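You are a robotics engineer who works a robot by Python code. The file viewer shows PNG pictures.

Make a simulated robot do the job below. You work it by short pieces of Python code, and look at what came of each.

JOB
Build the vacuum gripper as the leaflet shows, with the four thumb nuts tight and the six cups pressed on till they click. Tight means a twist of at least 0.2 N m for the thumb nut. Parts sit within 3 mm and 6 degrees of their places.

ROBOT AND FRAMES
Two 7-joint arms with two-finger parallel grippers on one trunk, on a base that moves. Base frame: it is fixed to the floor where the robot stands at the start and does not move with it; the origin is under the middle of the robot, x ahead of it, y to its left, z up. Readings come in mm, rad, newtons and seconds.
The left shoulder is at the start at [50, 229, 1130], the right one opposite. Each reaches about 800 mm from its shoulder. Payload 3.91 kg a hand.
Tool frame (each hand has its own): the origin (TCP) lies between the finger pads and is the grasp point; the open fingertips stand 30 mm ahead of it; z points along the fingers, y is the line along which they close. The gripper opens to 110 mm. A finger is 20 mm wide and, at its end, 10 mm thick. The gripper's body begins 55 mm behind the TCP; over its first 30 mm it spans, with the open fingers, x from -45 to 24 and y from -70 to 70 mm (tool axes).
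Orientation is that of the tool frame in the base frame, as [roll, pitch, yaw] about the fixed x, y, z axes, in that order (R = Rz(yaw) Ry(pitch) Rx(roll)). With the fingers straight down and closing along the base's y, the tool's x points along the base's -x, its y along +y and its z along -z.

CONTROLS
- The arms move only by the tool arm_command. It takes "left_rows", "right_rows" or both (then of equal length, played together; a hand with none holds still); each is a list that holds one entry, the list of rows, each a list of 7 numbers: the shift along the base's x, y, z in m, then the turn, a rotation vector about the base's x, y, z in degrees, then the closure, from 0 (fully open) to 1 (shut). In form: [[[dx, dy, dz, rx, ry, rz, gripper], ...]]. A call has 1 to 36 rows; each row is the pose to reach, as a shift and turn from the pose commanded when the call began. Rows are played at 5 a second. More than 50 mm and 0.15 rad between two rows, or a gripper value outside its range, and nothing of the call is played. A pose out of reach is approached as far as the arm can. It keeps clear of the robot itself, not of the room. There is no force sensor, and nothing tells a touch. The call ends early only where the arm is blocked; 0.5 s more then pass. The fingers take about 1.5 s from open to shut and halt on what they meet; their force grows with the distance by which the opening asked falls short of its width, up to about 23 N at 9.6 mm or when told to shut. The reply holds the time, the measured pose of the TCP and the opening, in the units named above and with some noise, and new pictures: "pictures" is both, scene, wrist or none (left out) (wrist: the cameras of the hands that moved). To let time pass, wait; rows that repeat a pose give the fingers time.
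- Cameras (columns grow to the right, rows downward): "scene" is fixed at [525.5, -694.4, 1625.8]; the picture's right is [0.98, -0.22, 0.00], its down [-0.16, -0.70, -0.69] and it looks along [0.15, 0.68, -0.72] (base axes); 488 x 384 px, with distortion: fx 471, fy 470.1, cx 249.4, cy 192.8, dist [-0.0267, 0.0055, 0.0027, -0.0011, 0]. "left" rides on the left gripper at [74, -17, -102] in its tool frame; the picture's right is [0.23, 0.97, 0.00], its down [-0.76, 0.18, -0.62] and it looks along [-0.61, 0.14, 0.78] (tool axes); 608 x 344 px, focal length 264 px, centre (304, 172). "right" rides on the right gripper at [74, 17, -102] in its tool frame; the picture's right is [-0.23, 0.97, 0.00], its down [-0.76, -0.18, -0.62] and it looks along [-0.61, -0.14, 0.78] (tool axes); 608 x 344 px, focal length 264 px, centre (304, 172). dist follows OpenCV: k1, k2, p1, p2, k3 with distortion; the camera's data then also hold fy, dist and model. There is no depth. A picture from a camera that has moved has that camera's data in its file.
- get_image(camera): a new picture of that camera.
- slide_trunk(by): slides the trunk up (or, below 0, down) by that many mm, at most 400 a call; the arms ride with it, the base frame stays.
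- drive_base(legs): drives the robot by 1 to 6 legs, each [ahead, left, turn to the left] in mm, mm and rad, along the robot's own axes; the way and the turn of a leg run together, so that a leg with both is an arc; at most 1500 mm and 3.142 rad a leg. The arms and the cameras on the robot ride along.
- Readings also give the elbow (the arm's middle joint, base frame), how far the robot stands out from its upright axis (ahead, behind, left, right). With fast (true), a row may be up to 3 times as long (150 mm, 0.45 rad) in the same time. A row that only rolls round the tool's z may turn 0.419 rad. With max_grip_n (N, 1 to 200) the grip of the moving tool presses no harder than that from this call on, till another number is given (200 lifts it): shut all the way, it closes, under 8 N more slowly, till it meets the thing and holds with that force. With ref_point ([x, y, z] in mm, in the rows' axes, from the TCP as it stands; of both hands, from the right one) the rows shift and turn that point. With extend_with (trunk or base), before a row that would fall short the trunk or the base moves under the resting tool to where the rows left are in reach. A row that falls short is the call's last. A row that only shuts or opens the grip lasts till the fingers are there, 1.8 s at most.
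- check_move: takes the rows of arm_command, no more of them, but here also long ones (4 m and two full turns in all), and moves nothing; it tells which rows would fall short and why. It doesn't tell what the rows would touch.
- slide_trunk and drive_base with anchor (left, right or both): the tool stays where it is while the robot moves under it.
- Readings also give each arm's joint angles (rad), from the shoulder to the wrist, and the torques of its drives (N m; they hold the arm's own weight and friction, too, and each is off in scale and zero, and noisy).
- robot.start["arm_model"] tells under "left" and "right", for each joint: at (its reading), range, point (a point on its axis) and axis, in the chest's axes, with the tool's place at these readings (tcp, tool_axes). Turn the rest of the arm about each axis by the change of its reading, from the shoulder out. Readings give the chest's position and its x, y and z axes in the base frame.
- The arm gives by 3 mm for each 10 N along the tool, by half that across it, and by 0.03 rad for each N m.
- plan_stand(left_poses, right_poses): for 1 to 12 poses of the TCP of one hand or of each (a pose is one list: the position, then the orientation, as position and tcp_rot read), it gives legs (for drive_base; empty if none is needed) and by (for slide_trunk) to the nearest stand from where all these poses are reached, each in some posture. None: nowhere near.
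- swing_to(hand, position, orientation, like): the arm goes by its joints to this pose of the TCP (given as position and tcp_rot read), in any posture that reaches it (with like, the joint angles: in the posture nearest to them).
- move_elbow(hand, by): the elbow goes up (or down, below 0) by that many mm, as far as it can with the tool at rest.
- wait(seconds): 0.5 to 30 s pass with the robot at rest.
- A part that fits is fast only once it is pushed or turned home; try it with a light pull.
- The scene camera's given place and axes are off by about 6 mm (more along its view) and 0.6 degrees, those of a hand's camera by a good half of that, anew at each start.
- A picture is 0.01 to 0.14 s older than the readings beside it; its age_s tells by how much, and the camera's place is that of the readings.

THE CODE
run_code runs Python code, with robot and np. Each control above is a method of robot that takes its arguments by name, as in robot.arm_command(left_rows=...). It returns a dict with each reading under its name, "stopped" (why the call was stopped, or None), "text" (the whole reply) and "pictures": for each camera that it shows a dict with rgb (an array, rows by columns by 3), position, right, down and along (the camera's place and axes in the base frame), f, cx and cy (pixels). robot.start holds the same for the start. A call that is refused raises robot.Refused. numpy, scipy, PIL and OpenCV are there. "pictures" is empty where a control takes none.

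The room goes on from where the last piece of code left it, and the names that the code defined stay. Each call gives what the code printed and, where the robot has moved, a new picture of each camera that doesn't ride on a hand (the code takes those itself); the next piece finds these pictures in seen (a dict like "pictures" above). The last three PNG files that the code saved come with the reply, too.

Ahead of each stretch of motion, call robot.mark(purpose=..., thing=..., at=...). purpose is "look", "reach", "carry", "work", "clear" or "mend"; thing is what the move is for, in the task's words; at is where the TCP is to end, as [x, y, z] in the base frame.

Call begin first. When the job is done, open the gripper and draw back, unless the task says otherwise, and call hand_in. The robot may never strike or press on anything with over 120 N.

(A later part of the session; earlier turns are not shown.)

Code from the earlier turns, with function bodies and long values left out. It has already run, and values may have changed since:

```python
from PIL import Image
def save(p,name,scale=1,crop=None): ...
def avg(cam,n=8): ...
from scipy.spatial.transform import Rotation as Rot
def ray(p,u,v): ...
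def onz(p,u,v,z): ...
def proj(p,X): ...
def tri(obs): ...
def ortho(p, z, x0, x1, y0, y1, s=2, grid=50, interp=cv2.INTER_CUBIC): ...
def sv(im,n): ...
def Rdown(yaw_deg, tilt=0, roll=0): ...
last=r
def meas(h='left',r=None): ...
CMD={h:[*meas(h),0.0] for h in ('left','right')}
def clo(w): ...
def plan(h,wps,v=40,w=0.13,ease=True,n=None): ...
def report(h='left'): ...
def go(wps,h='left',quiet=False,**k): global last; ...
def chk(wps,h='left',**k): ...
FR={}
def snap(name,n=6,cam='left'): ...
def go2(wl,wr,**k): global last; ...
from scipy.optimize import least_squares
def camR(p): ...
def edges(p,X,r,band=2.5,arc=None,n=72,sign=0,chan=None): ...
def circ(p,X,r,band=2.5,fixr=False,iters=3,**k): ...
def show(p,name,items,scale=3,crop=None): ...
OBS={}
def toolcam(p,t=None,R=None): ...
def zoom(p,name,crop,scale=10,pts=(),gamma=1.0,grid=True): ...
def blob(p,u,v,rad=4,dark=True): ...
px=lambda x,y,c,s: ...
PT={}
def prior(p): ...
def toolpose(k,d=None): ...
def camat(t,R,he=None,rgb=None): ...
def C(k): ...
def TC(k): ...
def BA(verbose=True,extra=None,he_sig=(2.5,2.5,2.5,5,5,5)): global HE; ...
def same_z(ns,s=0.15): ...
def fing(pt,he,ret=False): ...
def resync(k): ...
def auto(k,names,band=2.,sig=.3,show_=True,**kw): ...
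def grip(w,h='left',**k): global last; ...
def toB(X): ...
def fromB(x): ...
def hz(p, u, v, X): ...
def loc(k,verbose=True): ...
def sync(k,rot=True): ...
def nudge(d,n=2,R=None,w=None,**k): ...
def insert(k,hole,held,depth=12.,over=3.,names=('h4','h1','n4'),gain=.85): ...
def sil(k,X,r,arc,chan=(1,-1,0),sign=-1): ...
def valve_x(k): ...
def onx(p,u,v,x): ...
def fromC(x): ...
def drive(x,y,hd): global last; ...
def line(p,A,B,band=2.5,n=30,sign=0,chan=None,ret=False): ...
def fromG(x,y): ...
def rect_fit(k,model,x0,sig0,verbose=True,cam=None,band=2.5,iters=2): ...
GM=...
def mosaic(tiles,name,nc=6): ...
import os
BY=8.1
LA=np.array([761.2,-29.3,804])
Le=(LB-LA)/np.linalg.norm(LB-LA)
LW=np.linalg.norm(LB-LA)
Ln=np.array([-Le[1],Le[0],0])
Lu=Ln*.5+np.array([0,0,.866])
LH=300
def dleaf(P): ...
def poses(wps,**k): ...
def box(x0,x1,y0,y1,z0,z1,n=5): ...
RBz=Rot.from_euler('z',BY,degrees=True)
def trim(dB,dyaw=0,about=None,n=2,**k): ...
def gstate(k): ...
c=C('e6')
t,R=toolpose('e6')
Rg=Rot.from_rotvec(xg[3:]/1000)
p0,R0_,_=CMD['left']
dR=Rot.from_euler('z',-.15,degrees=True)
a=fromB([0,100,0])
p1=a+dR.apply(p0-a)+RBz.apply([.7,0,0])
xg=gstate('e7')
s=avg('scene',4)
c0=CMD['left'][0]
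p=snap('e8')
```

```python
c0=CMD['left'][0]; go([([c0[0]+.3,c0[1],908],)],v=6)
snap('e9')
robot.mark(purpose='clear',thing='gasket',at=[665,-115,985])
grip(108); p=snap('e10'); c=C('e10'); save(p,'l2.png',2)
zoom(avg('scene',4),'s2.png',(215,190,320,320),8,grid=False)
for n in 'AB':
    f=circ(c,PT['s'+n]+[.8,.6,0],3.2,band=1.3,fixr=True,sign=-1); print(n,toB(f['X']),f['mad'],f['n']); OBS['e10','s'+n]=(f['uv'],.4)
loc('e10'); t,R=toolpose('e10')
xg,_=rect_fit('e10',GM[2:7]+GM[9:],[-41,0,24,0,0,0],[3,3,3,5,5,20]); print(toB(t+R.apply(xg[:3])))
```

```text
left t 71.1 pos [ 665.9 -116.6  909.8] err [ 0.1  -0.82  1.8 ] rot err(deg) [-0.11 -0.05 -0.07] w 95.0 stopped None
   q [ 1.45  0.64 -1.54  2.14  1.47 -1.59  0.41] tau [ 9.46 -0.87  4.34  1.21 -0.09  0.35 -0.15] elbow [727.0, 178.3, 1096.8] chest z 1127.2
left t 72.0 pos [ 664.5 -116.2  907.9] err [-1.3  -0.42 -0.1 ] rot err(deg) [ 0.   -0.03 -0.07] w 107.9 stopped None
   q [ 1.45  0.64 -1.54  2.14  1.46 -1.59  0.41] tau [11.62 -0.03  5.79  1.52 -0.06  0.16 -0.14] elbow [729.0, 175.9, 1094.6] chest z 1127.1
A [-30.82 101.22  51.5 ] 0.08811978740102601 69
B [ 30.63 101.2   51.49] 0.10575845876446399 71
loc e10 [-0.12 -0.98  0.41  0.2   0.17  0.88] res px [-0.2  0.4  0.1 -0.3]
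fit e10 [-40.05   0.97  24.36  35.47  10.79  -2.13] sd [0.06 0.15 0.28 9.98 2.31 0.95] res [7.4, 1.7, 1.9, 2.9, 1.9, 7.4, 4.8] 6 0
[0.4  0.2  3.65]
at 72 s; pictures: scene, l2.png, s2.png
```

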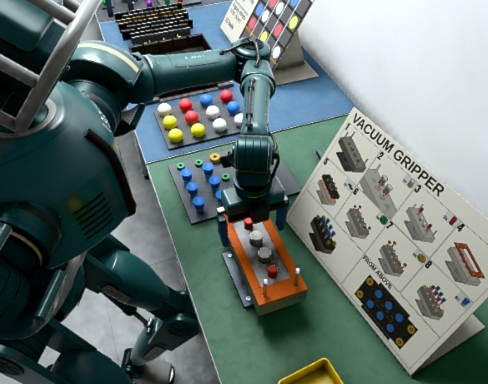

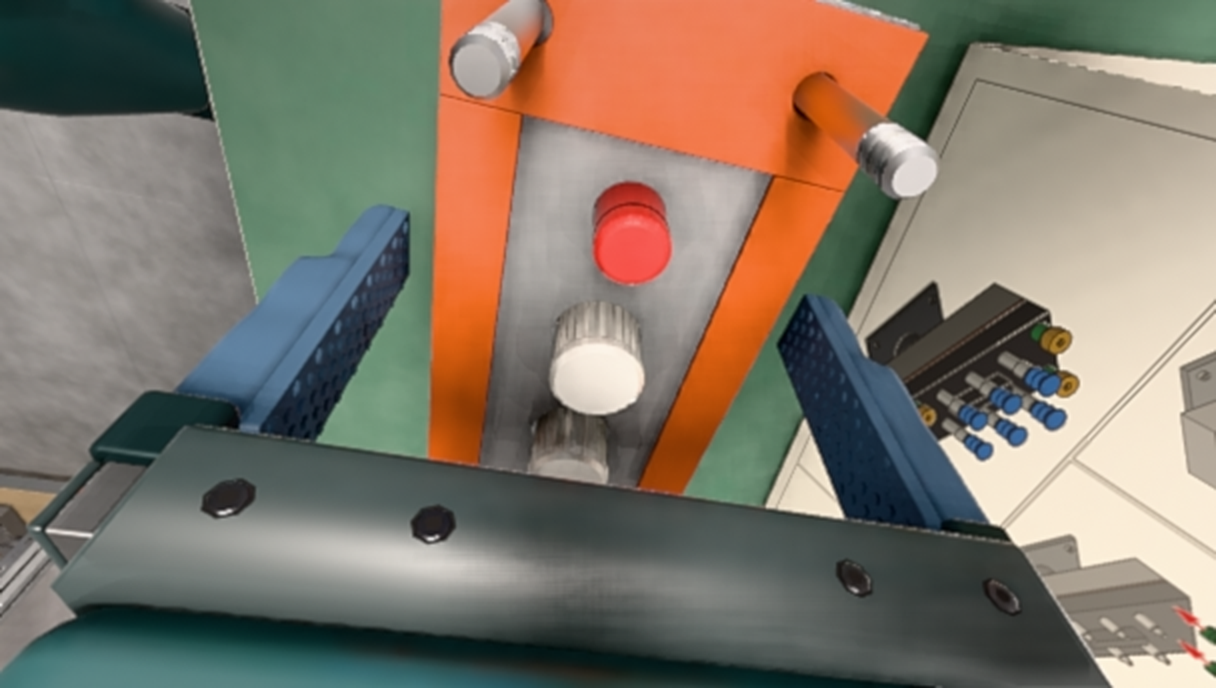

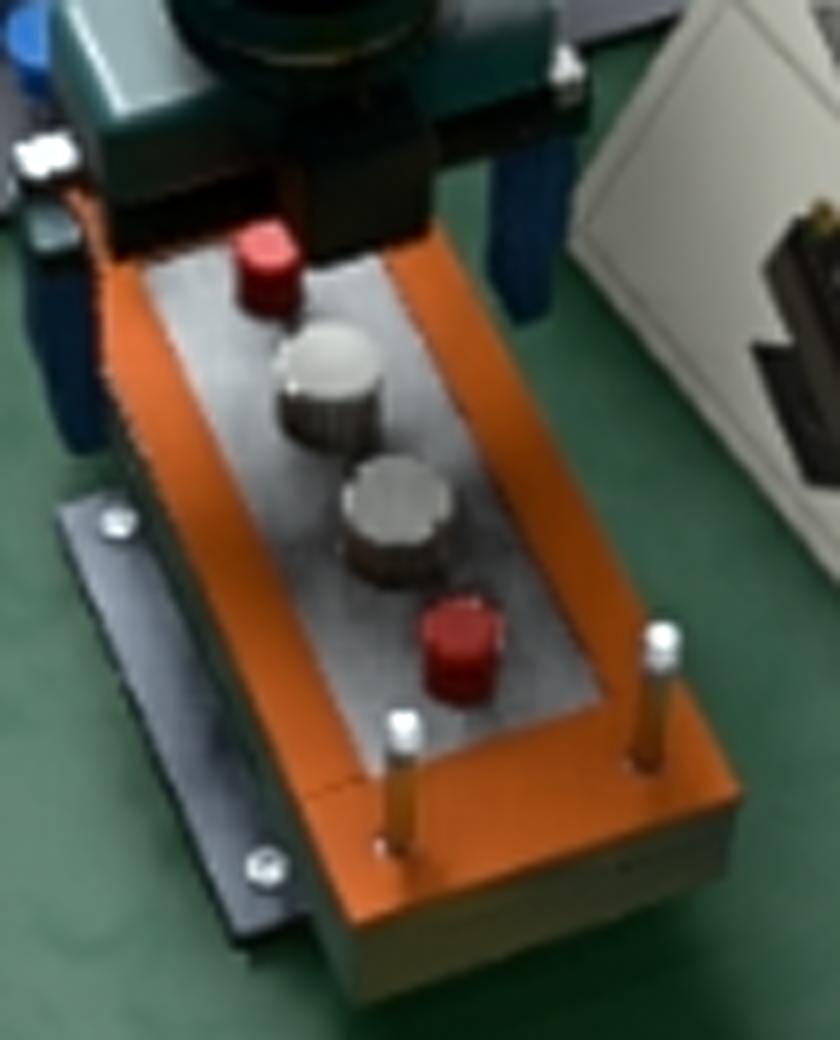

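```python
BA(False)
def ovl(c,name,segs,circs,scale,crop,gamma=.55):
    c=dict(c); c['rgb']=(255*(c['rgb']/255.)**gamma).astype(np.uint8)
    its=list(circs)
    for A,B in segs:
        for s in np.linspace(0,1,int(np.linalg.norm(np.array(A)-B)/4)+2): its.append((np.array(A)+(np.array(B)-A)*s,0,(255,255,0)))
    show(c,name,its,scale,crop)
c=C('e4'); zoom(c,'l2.png',(0,150,130,275),10,gamma=.55)
print(onz(c,111.5,171.7,803),onz(C('e2'),60,197.5,803),tri([(c,96.5,188),(C('e2'),30.5,223.5)]),tri([(c,83.5,200),(C('e2'),16.5,238)]))
def covdraw(k,name,crop,scale):
    cs=[(-48,-116),(-48,116),(48,116),(48,-116)]
    segs=[(fromC([*cs[i],0]),fromC([*cs[(i+1)%4],0])) for i in range(4)]+[(fromC([*cs[0],-22]),fromC([*cs[1],-22]))]
    ci=[(fromC([x,y,0]),4.6) for x in(-31,31) for y in(-100,100)]+[(fromC([x,y,z]),r_,(0,255,0)) for x in(-25,25) for y in(-50,0,50) for z,r_ in((0,7),(24,7),(33,3.5))]
    ovl(C(k),name,segs,ci,scale,crop)
covdraw('e4','l.png',(0,150,130,275),10); covdraw('c1','l3.png',(150,140,290,215),11)
```

```text
HE [ 3.34 -1.01  4.49  0.82 -3.43  0.15] sd [0.28 0.18 1.09 0.85 1.14 0.74] cost 83.7 dof 276
[1031.79  -31.02  803.  ] [1029.21  -29.18  803.  ] (array([1031.85,  -31.8 ,  825.42]), [array([-0.4, -0.5]), array([0.6, 0.7])]) (array([1051.97,  -46.2 ,  824.84]), [array([-0.4, -0.4]), array([0.6, 0.6])])
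at 72 s; pictures: l2.png, l.png, l3.png
```

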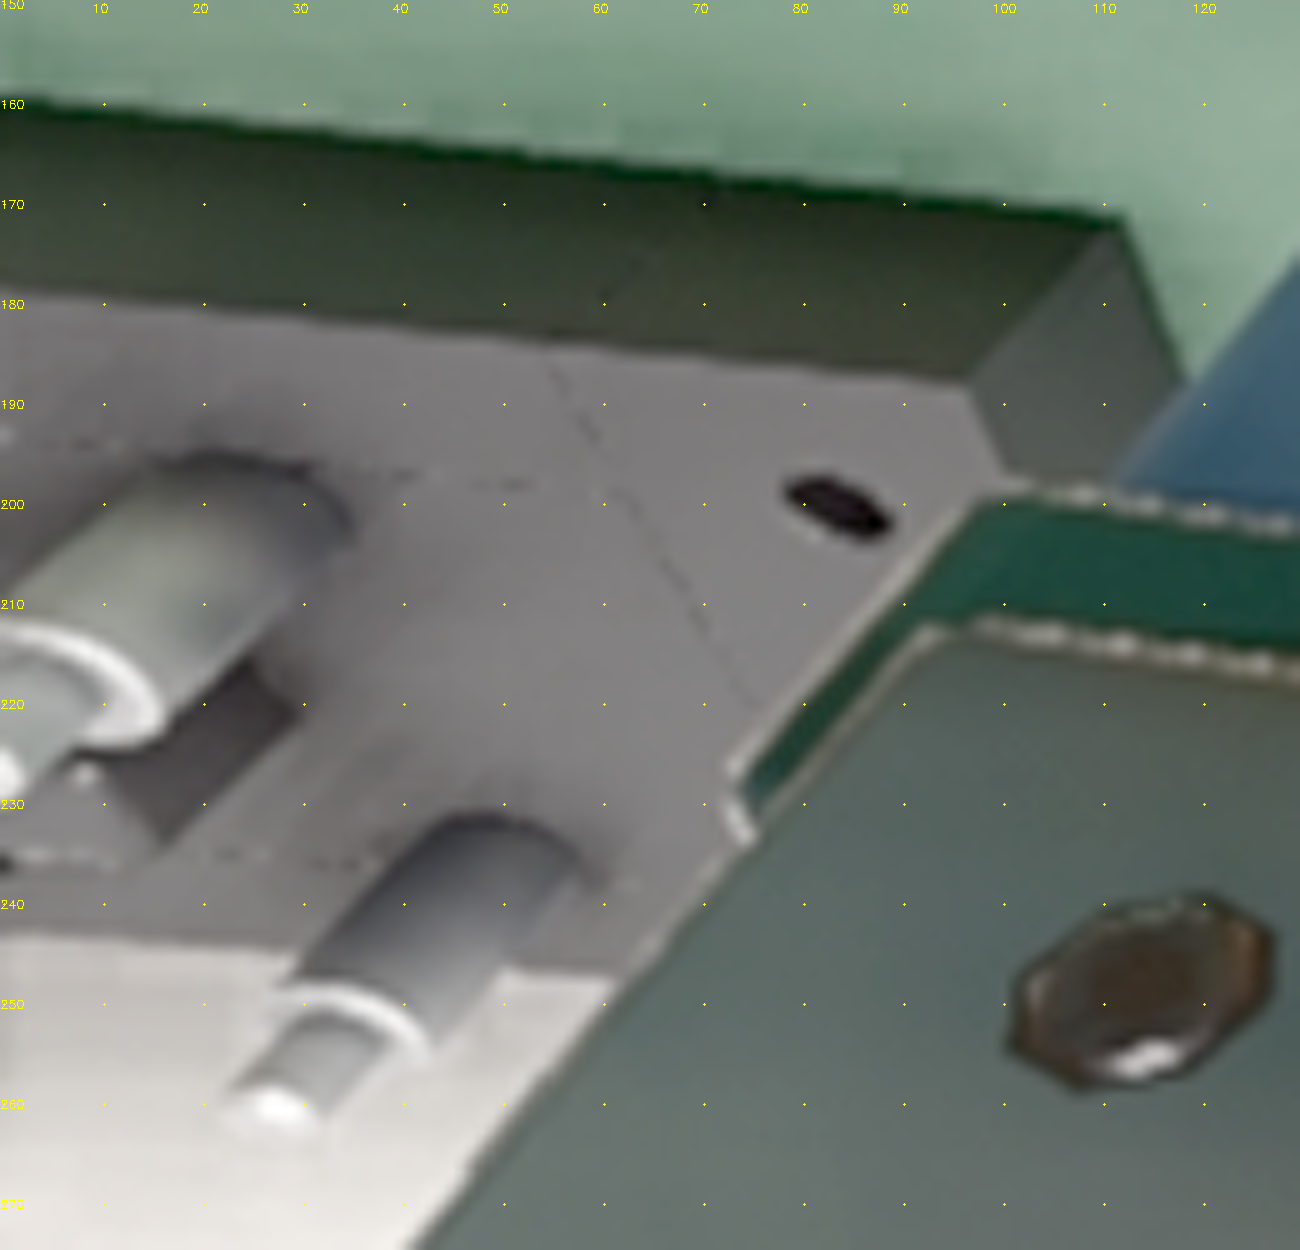

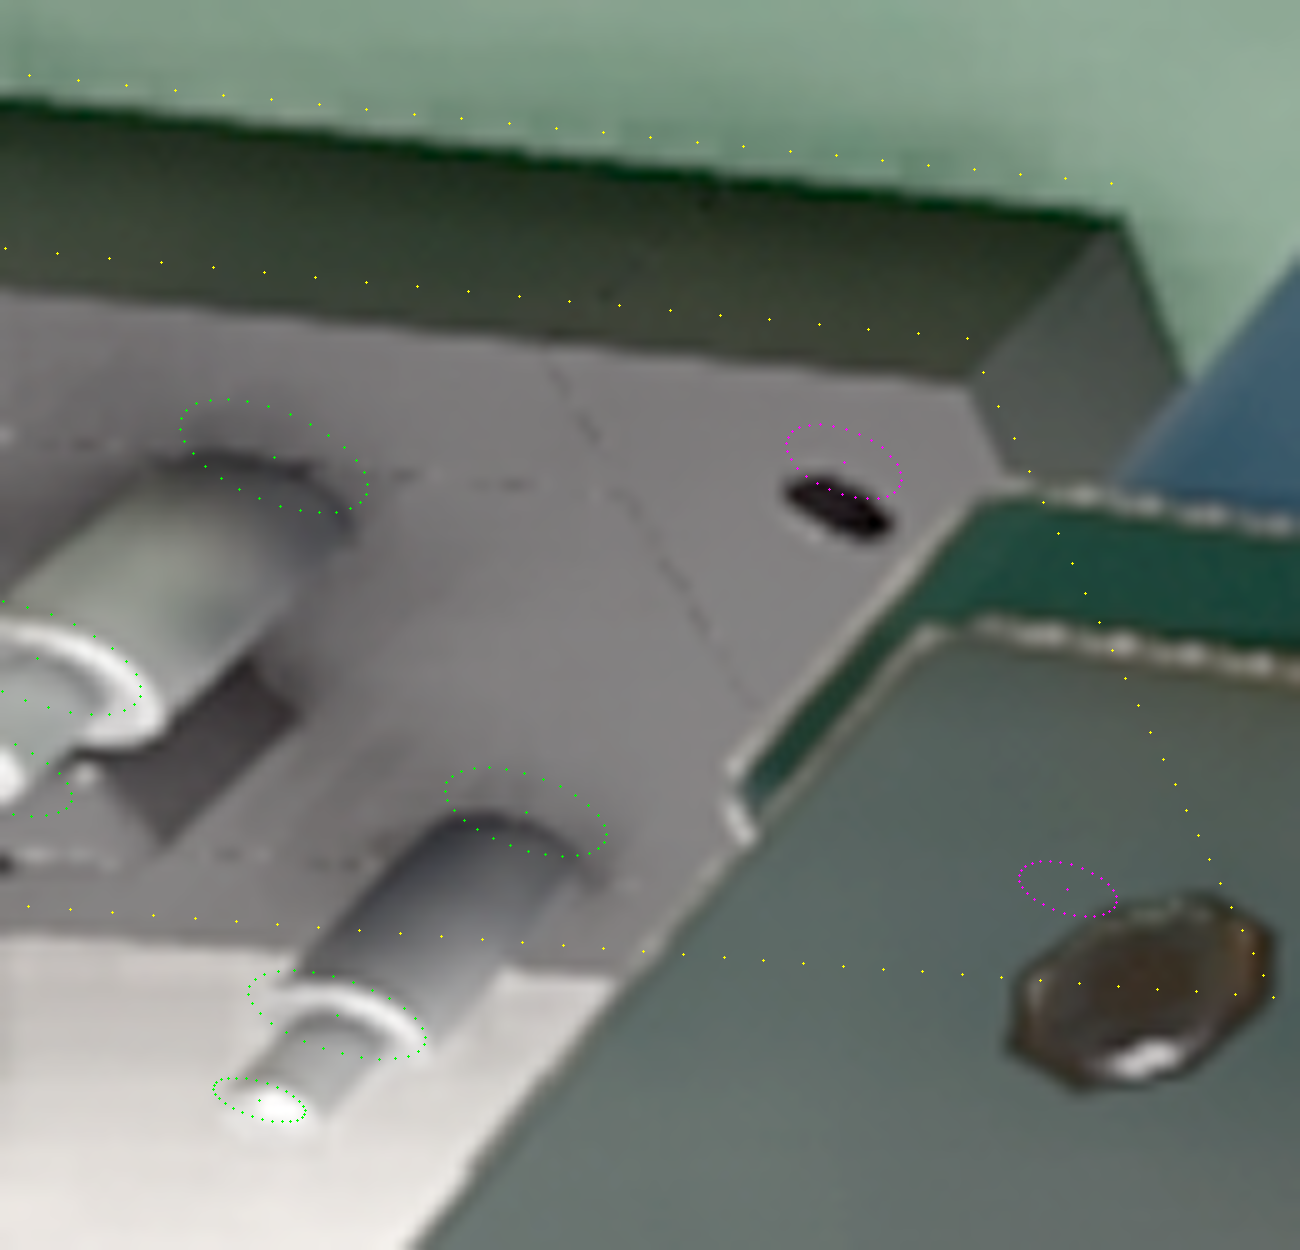

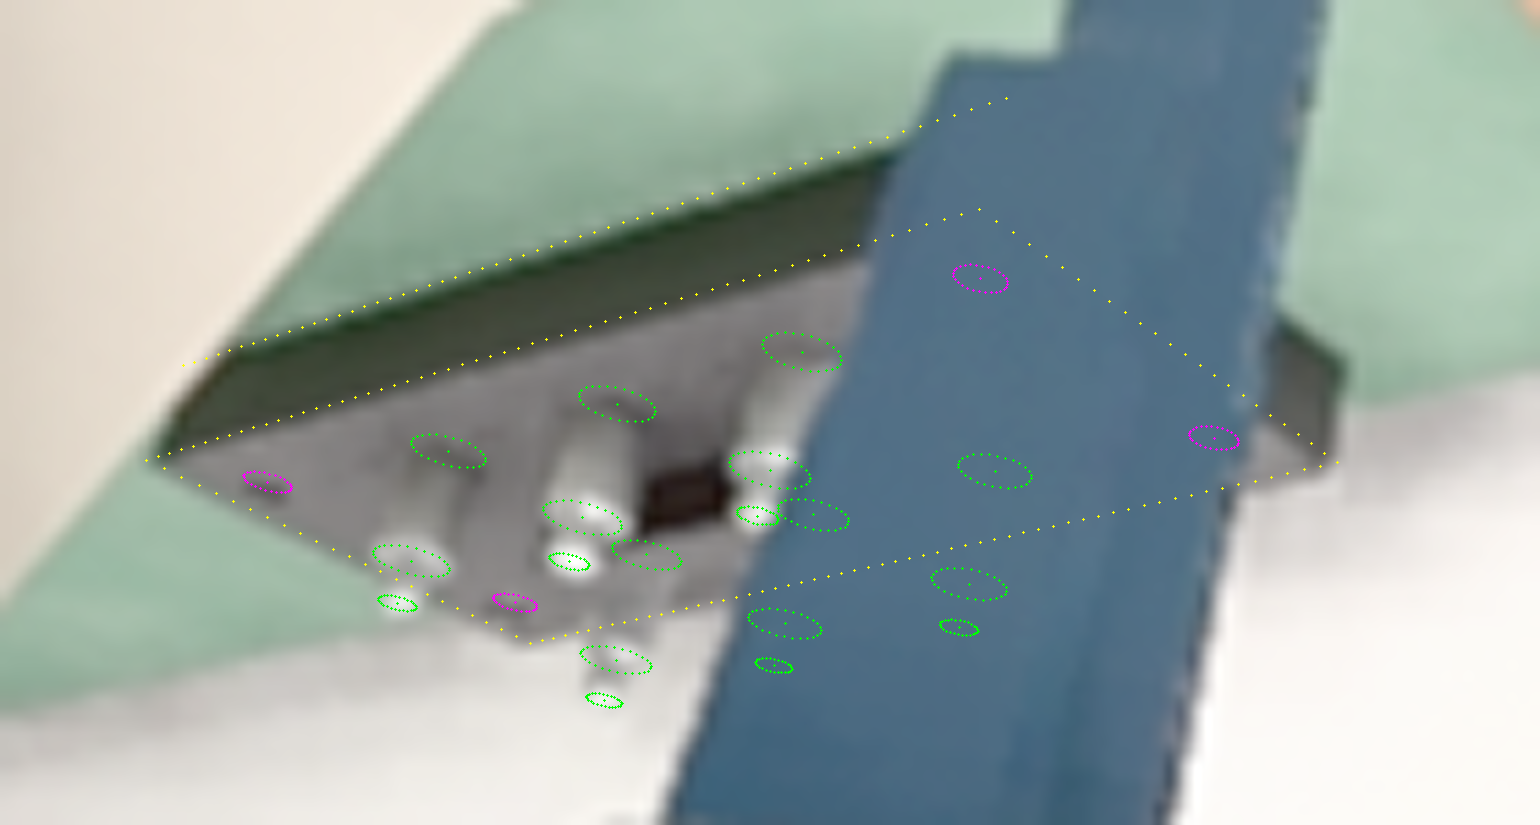

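```python
obs=[('e4',(111.5,171.7),lambda a:(-48,116,-a[4])),('e4',(96.5,188),lambda a:(-48,116,0)),('e4',(83.5,200.3),lambda a:(-31,100,0)),
 ('e2',(60,197.5),lambda a:(-48,116,-a[4])),('e2',(30.5,223.5),lambda a:(-48,116,0)),('e2',(16.5,238),lambda a:(-31,100,0)),
 ('c1',(163.7,181.2),lambda a:(-48,-116,0)),('c1',(197.5,198.2),lambda a:(48,-116,0)),('c1',(270.8,181.7),lambda a:(48,116,0)),('c1',(272,172.3),lambda a:(48,116,-a[4])),('c1',(173.3,184.2),lambda a:(-31,-100,0)),('c1',(195.3,195),lambda a:(31,-100,0)),
 ('c1',(201.8,190.5),lambda a:(-a[5],0,a[7])),('c1',(186,194.3),lambda a:(-a[5],-a[6],a[7])),('c1',(218,186),lambda a:(-a[5],a[6],a[7])),('c1',(204.5,202.7),lambda a:(a[5],-a[6],a[7])),('e4',(27.5,260.5),lambda a:(a[5],a[6],a[7])),
 ('c1',(203.3,186.5),lambda a:(-a[5],0,a[8])),('c1',(187,190.5),lambda a:(-a[5],-a[6],a[8])),('e4',(35,252.5),lambda a:(a[5],a[6],a[8])),('e4',(6,218),lambda a:(-a[5],a[6],a[8]))]
def fc(a): return np.concatenate([proj(C(k),a[:3]+Rot.from_euler('z',a[3],degrees=True).apply(f(a)))-uv for k,uv,f in obs])
s=least_squares(fc,[1095,-138,825,8.7,22,25,50,33,24],loss='soft_l1'); print(s.x,np.abs(s.fun).mean()); CC=s.x[:3].copy(); CY=s.x[3]
AM=robot.start['arm_model']['left']
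def fk(q,r=None,full=False):
    r=r or last; Rc=np.array(r['chest axes']).T; pc=np.array(r['chest position'])
    R=np.eye(3); t=np.zeros(3); pts=[]
    for i in range(7):
        P_=np.array(AM['point'][i]); Ri=Rot.from_rotvec(np.array(AM['axis'][i])*(q[i]-AM['at'][i])).as_matrix()
        pts.append(R@P_+t); t=t+R@(P_-Ri@P_); R=R@Ri
    tcp=pc+Rc@(R@np.array(AM['tcp'])+t); Rt=Rc@R@np.array(AM['tool_axes']).T
    return (tcp,Rt,[pc+Rc@x for x in pts]) if full else (tcp,Rt)
q=np.array(last['left_joint angles']); t,Rt,pts=fk(q,full=True); print(t,meas()[0],pts[1],pts[3],last['left_elbow'],pts[5])
def ik(t,R,q0,ez=None):
    lo,hi=np.array(AM['range']).T
    def f(q):
        a,b,pts=fk(q,full=True); r=[a-t,300*Rot.from_matrix(b@R.as_matrix().T).as_rotvec(),1.0*(q-q0)]
        if ez is not None: r.append([.02*(pts[3][2]-ez)])
        return np.concatenate(r)
    s=least_squares(f,np.clip(q0,lo+1e-3,hi-1e-3),bounds=(lo,hi)); return s.x,np.linalg.norm(s.fun[:6])
SP=fromC([-25,50,0]); print('spigot',SP)
for az in(15,25,35):
  for tilt in(40,45,50):
    R=Rdown(CY-90+az,tilt); t=SP+[0,0,15]-R.apply([0,0,21])
    q_,e=ik(t,R,FR['e1']['q']); _,_,pts=fk(q_,full=True)
    fa=np.linspace(pts[3],pts[5],30); H2=np.vstack([box(-45,24,-54,54,-85,-55),box(-58,45,-58,58,-200,-85),box(55,100,-40,5,-125,-80)]); hp=t+R.apply(H2)
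    print(az,tilt,'err',round(e,1),q_,'elbow',pts[3].round(),'wrist',pts[5].round(),'fore-leaf',dleaf(fa).min().round(),'hand-leaf',dleaf(hp).min().round(),'wall',(1124-hp@[.99,.1406,0]).min().round(),'zmin',hp[:,2].min().round())
```

```text
[1096.6  -141.51  824.4     7.66   24.83   25.45   51.45   31.14   22.76] 0.4700305439204699
[ 665.99 -117.22  908.77] [ 664.5 -116.2  907.9] [ 426.67  107.18 1127.1 ] [ 727.81  177.03 1096.06] [729.0, 175.9, 1094.6] [ 665.74 -117.14 1098.77]
spigot [1065.15  -95.29  824.4 ]
15 40 err 0.1 [ 1.27  0.41 -1.15  0.43  1.78 -1.02 -1.05] elbow [ 727.  111. 1048.] wrist [1013.   30. 1001.] fore-leaf 56.0 hand-leaf 22.0 wall 33.0 zmin 852.0
15 45 err 0.0 [ 1.21  0.45 -1.08  0.5   1.82 -0.97 -1.09] elbow [ 723.  127. 1036.] wrist [1008.   42.  989.] fore-leaf 72.0 hand-leaf 22.0 wall 35.0 zmin 840.0
15 50 err 0.0 [ 1.16  0.48 -1.01  0.54  1.86 -0.93 -1.15] elbow [ 718.  137. 1024.] wrist [1003.   54.  975.] fore-leaf 84.0 hand-leaf 22.0 wall 38.0 zmin 828.0
25 40 err 0.0 [ 1.23  0.52 -1.23  0.71  1.67 -0.86 -0.67] elbow [ 723.  146. 1041.] wrist [ 992.   19. 1001.] fore-leaf 57.0 hand-leaf 9.0 wall 40.0 zmin 852.0
25 45 err 0.0 [ 1.18  0.56 -1.18  0.77  1.7  -0.79 -0.71] elbow [ 717.  161. 1030.] wrist [985.  30. 989.] fore-leaf 70.0 hand-leaf 7.0 wall 43.0 zmin 840.0
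25 50 err 0.0 [ 1.12  0.59 -1.1   0.82  1.73 -0.73 -0.77] elbow [ 710.  171. 1017.] wrist [978.  41. 975.] fore-leaf 81.0 hand-leaf 7.0 wall 46.0 zmin 828.0
35 40 err 0.0 [ 1.25  0.58 -1.35  0.87  1.53 -0.75 -0.29] elbow [ 722.  163. 1047.] wrist [ 973.    4. 1001.] fore-leaf 47.0 hand-leaf 0.0 wall 47.0 zmin 852.0
35 45 err 0.0 [ 1.21  0.62 -1.33  0.93  1.53 -0.65 -0.3 ] elbow [ 716.  177. 1039.] wrist [964.  14. 989.] fore-leaf 56.0 hand-leaf 0.0 wall 51.0 zmin 840.0
35 50 err 0.0 [ 1.16  0.66 -1.3   0.98  1.54 -0.55 -0.32] elbow [ 710.  189. 1030.] wrist [956.  24. 975.] fore-leaf 65.0 hand-leaf 0.0 wall 55.0 zmin 828.0
at 72 s; pictures: none, as the robot has not moved
```

```python
def onplane(p,u,v,P0,n):
    o,d=ray(p,u,v); return o+d*((P0-o)@n)/(d@n)
def toL(X): X=X-LA; return np.array([X@Le,X@Ln,X[2]])
F=tri([(C('c1'),511/2.5,322/2.5),(C('e4'),151/2.5,234/2.5),(C('e1'),148/2.5,207/2.5),(C('b1'),67,215)]); print(F,toL(F[0]))
for k,uv in[('c1',(420,437)),('c1',(340,535)),('b1',(5,650)),('e4',(5,252))]: print(k,toL(onplane(C(k),uv[0]/2.5,uv[1]/2.5,F[0],Le)))
print(toL(np.array([944.9,25.5,803.5])))
for az in(15,20,25):
    R=Rdown(CY-90+az,45); t=SP+[0,0,15]-R.apply([0,0,21]); print(az,'camera',toL(t+R.apply([77,-18,-98])),'housing',toL(t+R.apply([24,-54,-57])),toL(t+R.apply([24,-54,-120])),toL(t+R.apply([0,0,-190])))
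zoom(avg('scene',4),'s2.png',(200,90,320,240),8,grid=False)
```

```text
(array([959.43, -57.45, 802.96]), [array([ 0.4, -0.2]), array([-1. , -1.1]), array([0.3, 0.5]), array([-0.6,  0.5])]) [ 83.62 181.92  -1.04]
c1 [ 83.62 153.76 101.22]
c1 [ 83.62 135.09 166.33]
b1 [ 83.62 168.11  51.61]
e4 [ 83.62 171.07  39.3 ]
[ -0.02 191.7   -0.5 ]
15 camera [ 14.18 239.9   65.09] housing [ 84.07 211.11  73.58] [ 39.77 206.41 118.13] [  1.73 256.68 184.6 ]
20 camera [ 17.53 228.18  65.09] housing [ 89.67 205.59  73.58] [ 45.95 197.05 118.13] [  3.67 243.81 184.6 ]
25 camera [ 21.89 216.79  65.09] housing [ 95.72 200.58  73.58] [ 52.91 188.26 118.13] [  6.72 231.15 184.6 ]
at 72 s; pictures: s2.png
```

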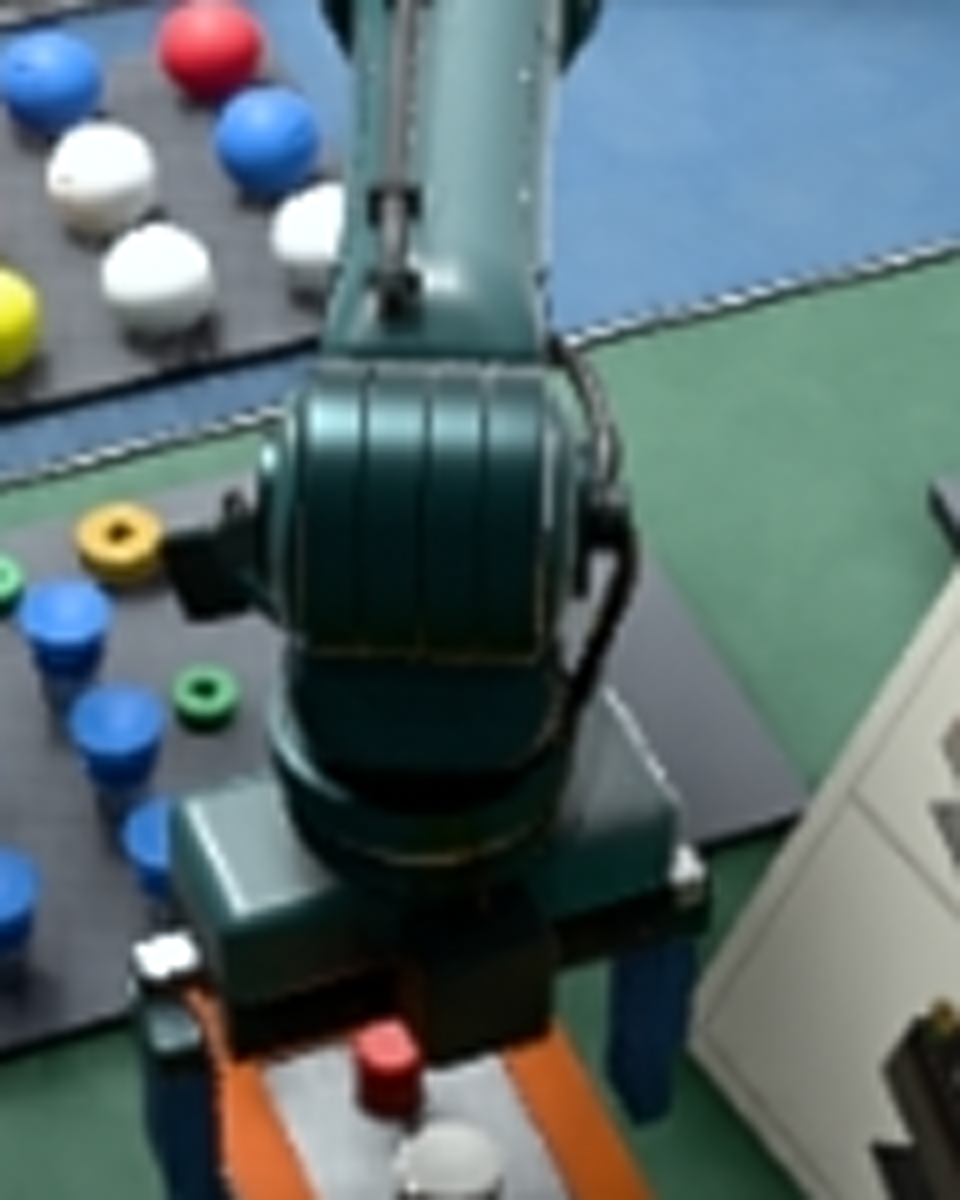

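```python
def dleaf(P):
    P=np.atleast_2d(P)-LA; a=np.clip(P@Le,0,LW); b=np.clip(P@Lu,0,LH)
    d1=np.linalg.norm(P-np.outer(a,Le)-np.outer(b,Lu),axis=1)
    a=P@Le; n=P@Ln; z=P[:,2]
    dx=np.maximum(np.maximum(82-a,a-(LW-82)),0); dn=np.maximum((n-(183-.285*z))*.96,0); dz=np.maximum(z-n*1.732,0)*.5
    return np.minimum(d1,np.sqrt(dx**2+np.maximum(dn,dz)**2))
H2=np.vstack([box(-45,24,-56,56,-85,-55),box(-50,30,-58,58,-130,-85),box(-45,45,-45,45,-215,-130),box(55,97,-38,2,-122,-82),box(-10,10,-32,32,-55,30)])
def clear(wps,H=H2,extra=None,**k):
    q=np.array(last['left_joint angles']); out=[]
    for t,R in poses(wps,**k):
        q,e=ik(t,R,q); _,_,pts=fk(q,full=True); hp=t+R.apply(H if extra is None else np.vstack([H,extra]))
        out.append((int(dleaf(hp).min()),int(dleaf(np.linspace(pts[3],pts[5],30)).min()),int((1124-hp@[.99,.1406,0]).min()),int(hp[:,2].min()),round(e)))
    print('(hand-leaflet, forearm axis-leaflet, wall, lowest z, ik err):',out); print('q end',q); return out
RC=Rdown(CY-90+20,45); gC=SP+[0,0,15]-RC.apply([0,0,21]); pre=gC-RC.apply([0,0,55]); print(gC,pre)
wps=[([665.5,-116,950],None,None,25),([680,-70,985],None,80),([770,90,990],Rdown(-70,15),50),([900,105,960],Rdown(-64,38),32),([985,55,915],RC),(pre,None,None,25)]
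clear(wps+[(gC,)]); chk(wps+[(gC,)])
```

```text
[1058.26  -82.14  854.25] [1040.21  -47.69  893.14]
(hand-leaflet, forearm axis-leaflet, wall, lowest z, ik err): [(112, 202, 423, 885, 0), (124, 209, 423, 908, 0), (128, 219, 416, 931, 0), (124, 232, 403, 953, 0), (102, 234, 378, 955, 0), (83, 223, 353, 955, 0), (74, 215, 329, 956, 0), (82, 216, 304, 957, 0), (91, 220, 278, 956, 0), (81, 211, 242, 947, 0), (70, 207, 206, 939, 0), (76, 208, 171, 931, 0), (60, 191, 142, 917, 0), (53, 173, 116, 901, 0), (58, 161, 90, 886, 0), (50, 142, 82, 882, 0), (43, 126, 73, 877, 0), (48, 113, 65, 873, 0), (46, 100, 57, 868, 0), (47, 89, 48, 859, 0), (40, 78, 40, 834, 0), (39, 72, 37, 825, 0)]
q end [ 1.26  0.54 -1.36  0.66  1.98 -0.81 -0.92]
22 rows: every row is in reach
at 72 s; pictures: scene
```

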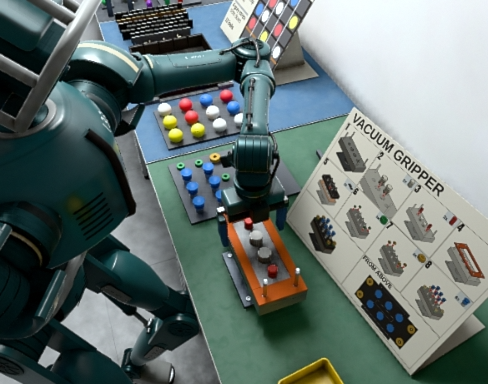

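```python
robot.mark(purpose='reach',thing='cover',at=list(gC))
go(wps); p=snap('f1'); save(p,'l2.png',2.5); covdraw('f1','l.png',(180,60,480,260),5)
```

```text
left t 76.8 pos [1041.1  -48.7  894.1] err [ 0.89 -1.01  0.96] rot err(deg) [-0.13  0.05 -0.14] w 31.8 stopped None
   q [ 1.31  0.73 -1.4   0.94  1.95 -0.82 -0.79] tau [15.78  2.08  5.09  2.12  0.19  0.74  0.  ] elbow [714.1, 206.1, 1068.7] chest z 1127.0
at 77 s; pictures: scene, l2.png, l.png
```

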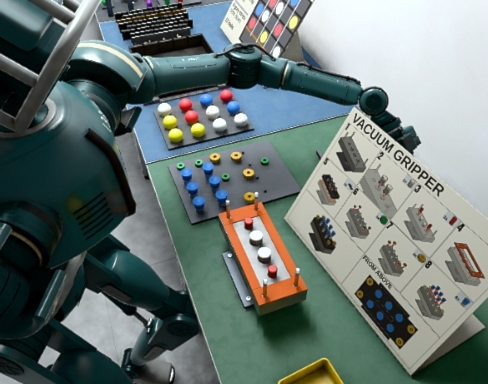

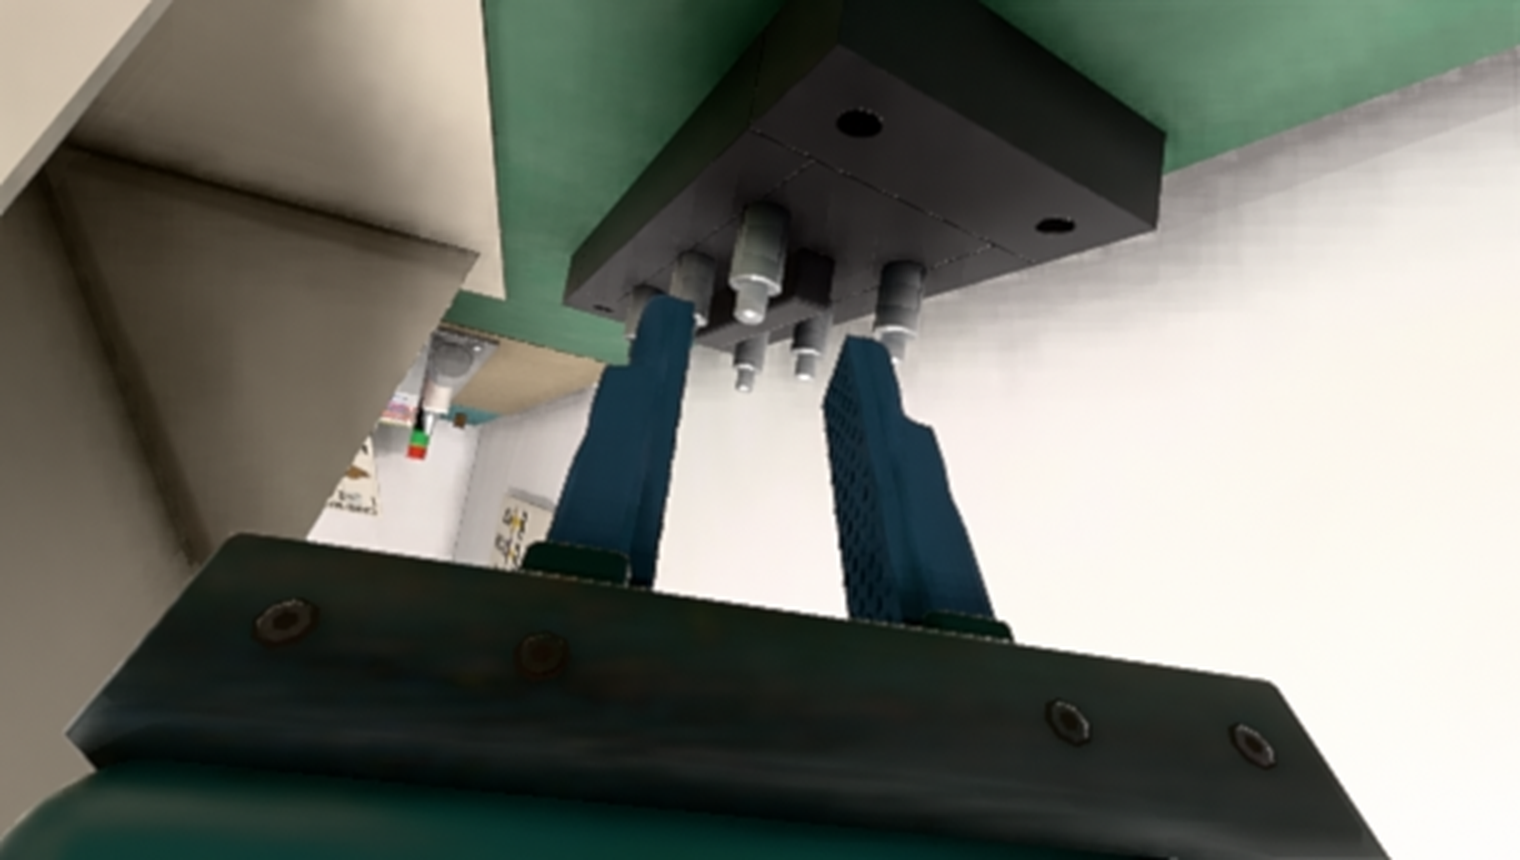

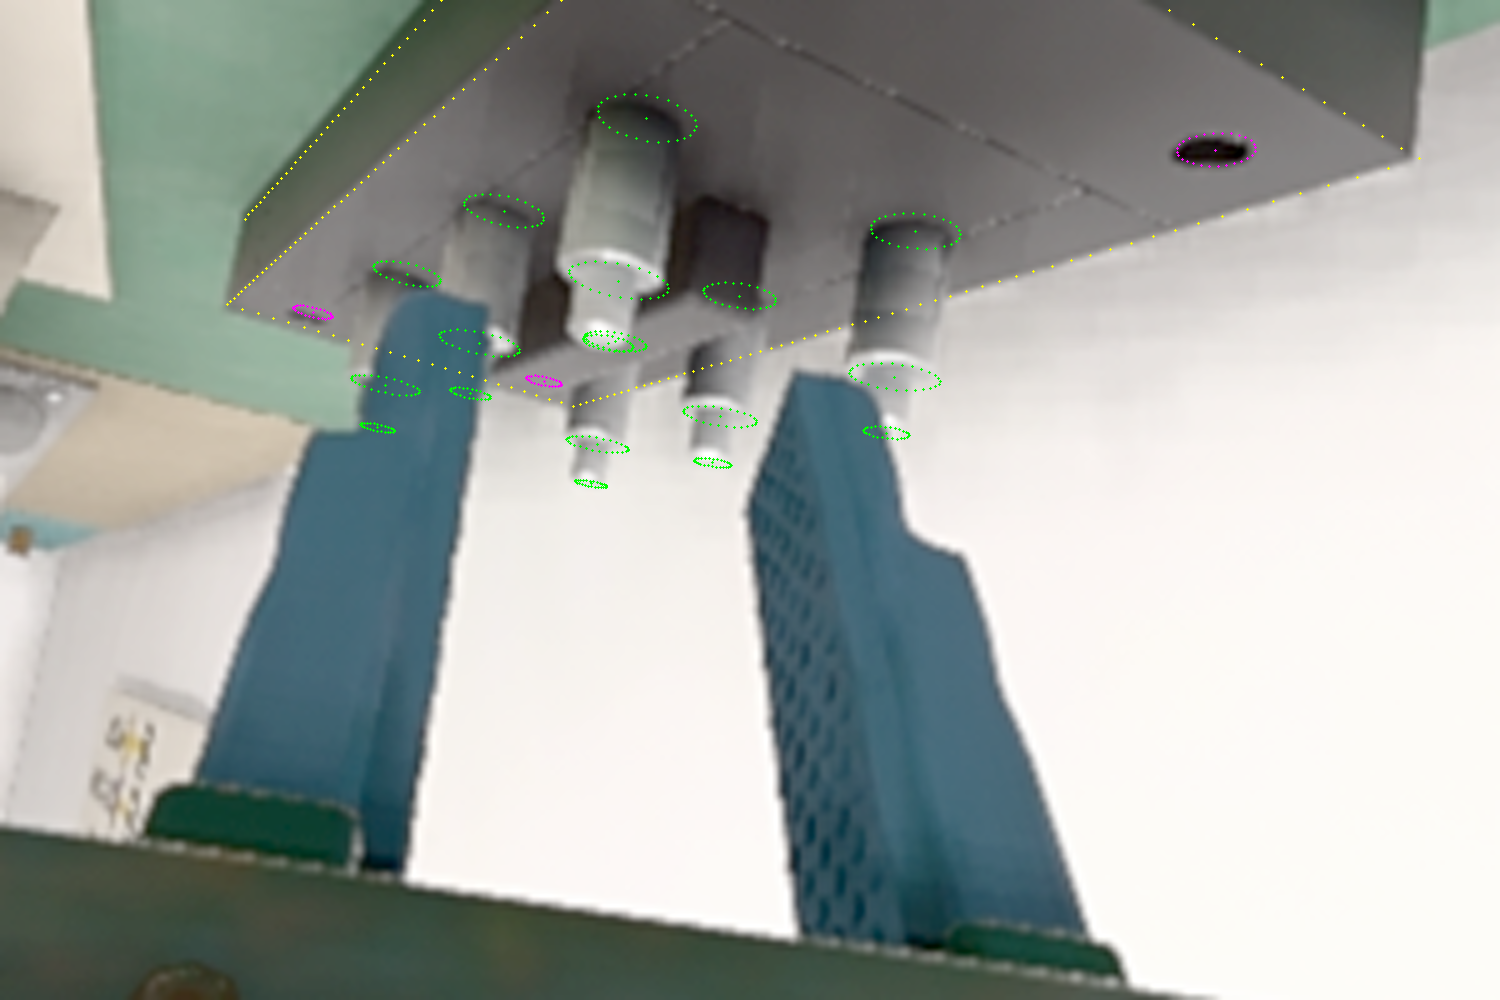

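```python
q5=lambda x,y:tuple(px(x,y,(180,60),5)); q2=lambda x,y:tuple(px(x,y,(0,0),2.5))
obs1=[('f1',q2(841,46),lambda a:(-48,116,0)),('f1',q5(1413,156),lambda a:(48,116,0)),('f1',q2(1165,133),lambda a:(48,116,-a[4])),('f1',q5(226,303),lambda a:(-48,-116,0)),('f1',q5(244,218),lambda a:(-48,-116,-a[4])),
 ('f1',q2(860,123),lambda a:(-31,100,0)),('f1',q5(1212,152),lambda a:(31,100,0)),('f1',q5(310,315),lambda a:(-31,-100,0)),
 ('f1',q5(600,338),lambda a:(-a[5],a[6],a[7])),('f1',q5(710,458),lambda a:(a[5],0,a[7])),('f1',q5(588,481),lambda a:(a[5],-a[6],a[7])),
 ('f1',q5(611,272),lambda a:(-a[5],a[6],a[8])),('f1',q5(891,367),lambda a:(a[5],a[6],a[8])),('f1',q5(716,410),lambda a:(a[5],0,a[8])),
 ('f1',q5(718,194),lambda a:(-a[9],a[10],0)),('f1',q5(768,214),lambda a:(a[9],a[10],0)),('f1',q5(699,295),lambda a:(-a[9],a[10],a[11])),('f1',q5(758,312),lambda a:(a[9],a[10],a[11])),('f1',q5(490,372),lambda a:(-a[9],-a[10],a[11])),
 ('e4',(29.5,221),lambda a:(a[9],a[10],0)),('e4',(16,234),lambda a:(a[9],a[10],a[11]))]
def fc(a): return np.concatenate([(proj(C(k),a[:3]+Rot.from_euler('z',a[3],degrees=True).apply(f(a)))-uv)*(1 if k=='f1' else .5) for k,uv,f in obs+obs1])
s=least_squares(fc,[*CC,CY,22,25,50,33,24,6,40,18],loss='soft_l1'); print(s.x,np.abs(s.fun).mean()); CC=s.x[:3].copy(); CY=s.x[3]; CP=s.x.copy(); print(s.fun[-2*len(obs1):].round(1))
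```

```text
[1095.48 -141.27  825.4     7.83   25.23   25.17   50.52   31.52   22.09    5.35   39.91   16.89] 0.42067354603415813
[-0.1 -0.9  0.7  1.   0.9  0.6 -0.6  0.8 -0.1 -1.8  0.6  0.3 -0.2  0.  -0.2 -0.1  0.5 -0.5  0.   0.1 -0.  -0.1  0.5 -0.4  0.6  0.3  0.4  0.1 -0.3 -1.2  0.9 -0.7  0.
 -0.5 -0.3  0.2  0.7  0.2 -0.  -0.8 -0.7 -0.3]
at 77 s; pictures: none, as the robot has not moved
```

```python
sync('f1'); SP=fromC([-25.2,50.5,0]); gC=SP+[0,0,15.3]-RC.apply([0,0,21]); print(gC)
go([(gC-RC.apply([0,0,12]),RC,27,18),(gC,None,None,7)])
p=snap('f2'); save(p,'l2.png',2.5); covdraw('f2','l.png',(180,60,480,260),5)
t,R=toolpose('f2'); print(R.inv().apply(SP+[0,0,15]-t))
```

```text
sync: true-cmd [ 0.54 -0.78  1.16] [-0.14  0.02 -0.12]
[1056.74  -81.52  855.55]
left t 78.4 pos [1055.7  -82.1  853.8] err [-1.04 -0.58 -1.75] rot err(deg) [-0.17 -0.12  0.11] w 26.9 stopped None
   q [ 1.25  0.55 -1.35  0.68  1.97 -0.81 -0.92] tau [16.64  2.09  4.2   2.57  0.29  0.69 -0.07] elbow [724.5, 154.0, 1048.2] chest z 1127.0
[-0.81  0.54 20.29]
at 78 s; pictures: scene, l2.png, l.png
```

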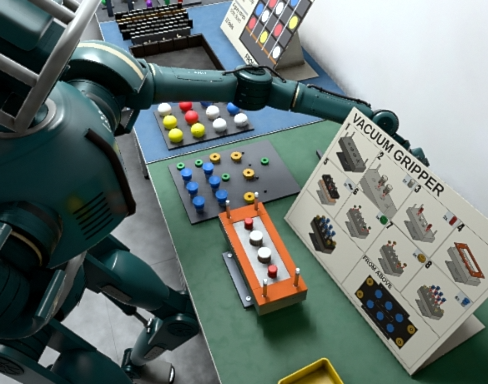

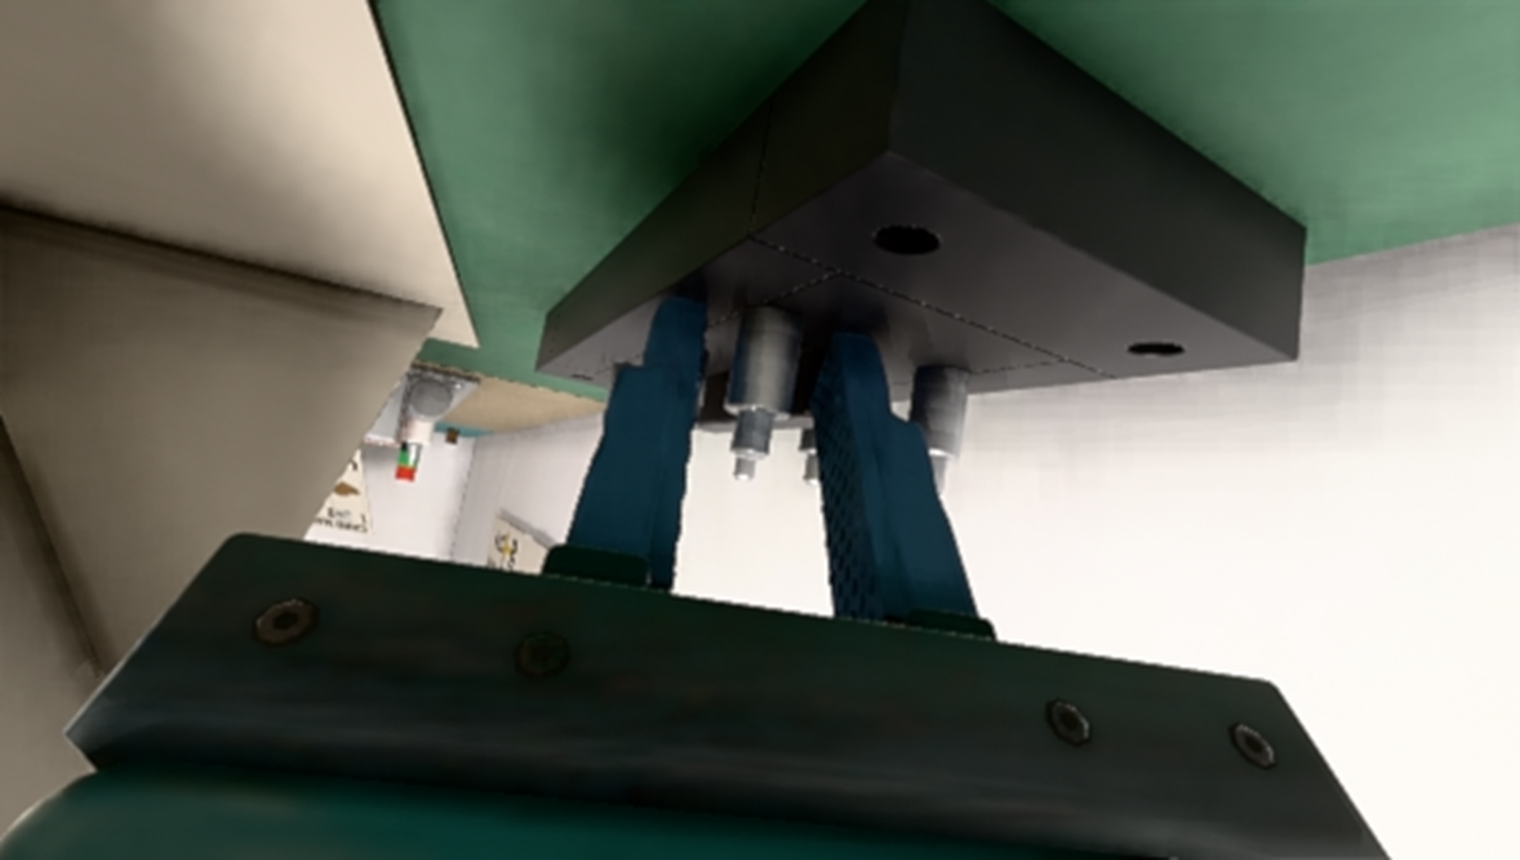

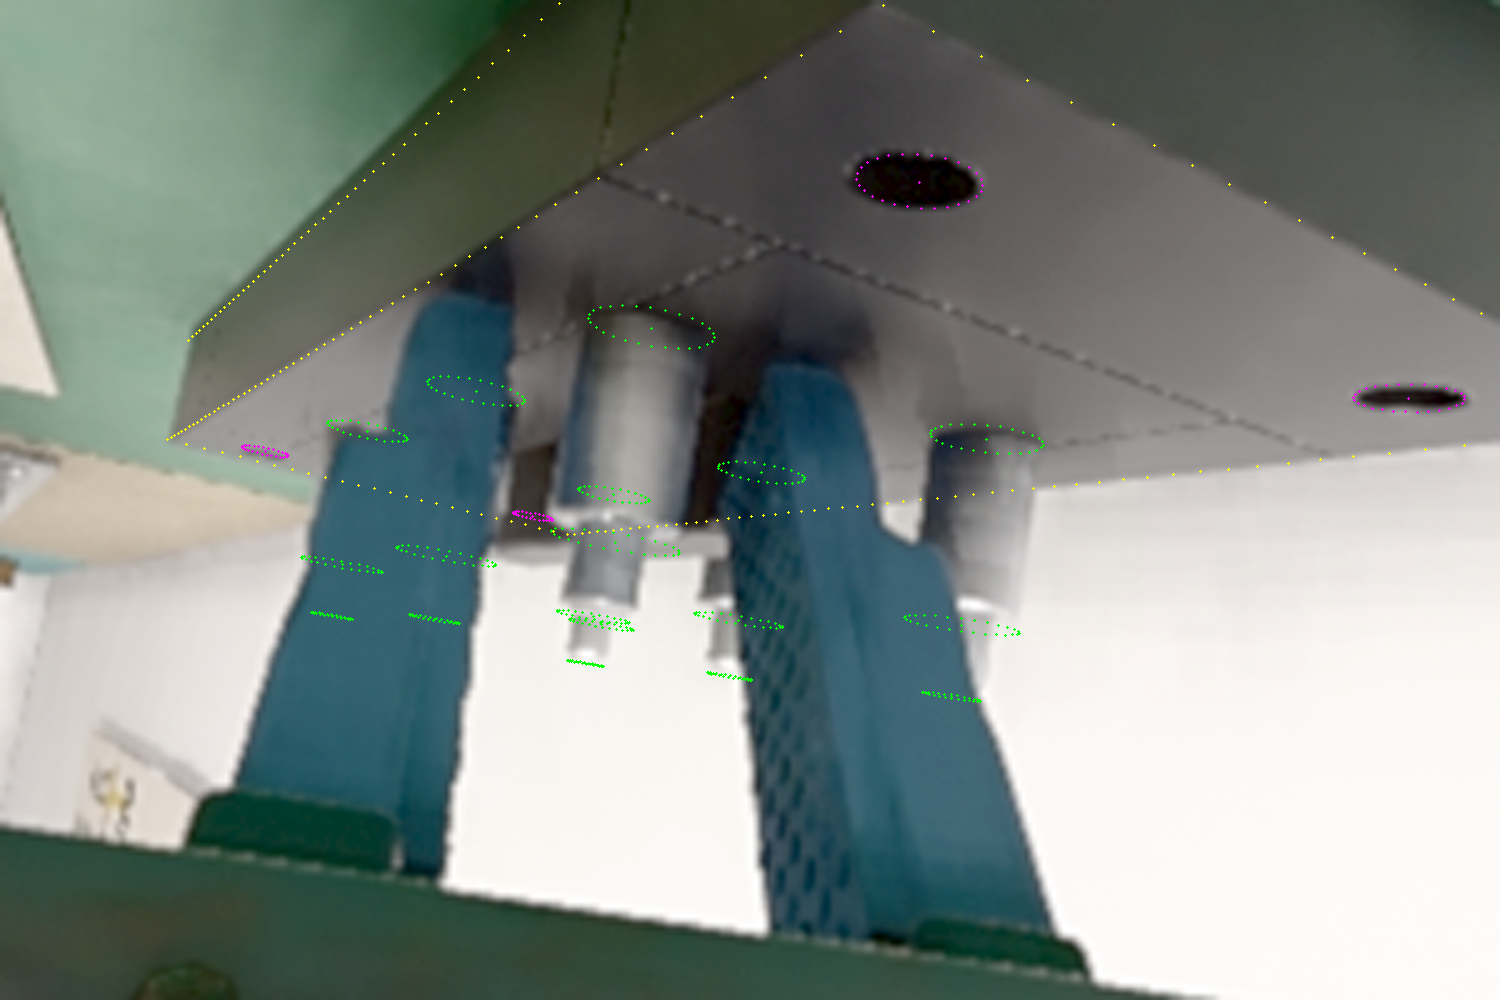

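```python
grip(0); snap('f3')
robot.mark(purpose='carry',thing='cover',at=[930,100,865])
go([(gC+[-2,2,16],)],v=5)
p=snap('f4'); save(p,'l2.png',2.5); save(FR['f3'],'l.png',2.5)
```

```text
left t 79.1 pos [1055.7  -82.   853.7] err [-1.04 -0.48 -1.85] rot err(deg) [-0.18  0.02 -0.14] w 13.7 stopped None
   q [ 1.25  0.55 -1.35  0.68  1.97 -0.81 -0.92] tau [17.12  1.87  4.01  2.66  0.39  0.55 -0.09] elbow [724.5, 154.0, 1048.2] chest z 1127.0
left t 80.4 pos [1053.9  -78.6  869.3] err [-0.84  0.92 -2.25] rot err(deg) [ 0.38  0.32 -0.02] w 13.7 stopped None
   q [ 1.28  0.58 -1.36  0.74  1.94 -0.82 -0.86] tau [19.97  1.83  6.03  2.1   0.87  1.06 -0.18] elbow [723.4, 161.9, 1054.4] chest z 1127.0
at 80 s; pictures: scene, l2.png, l.png
```

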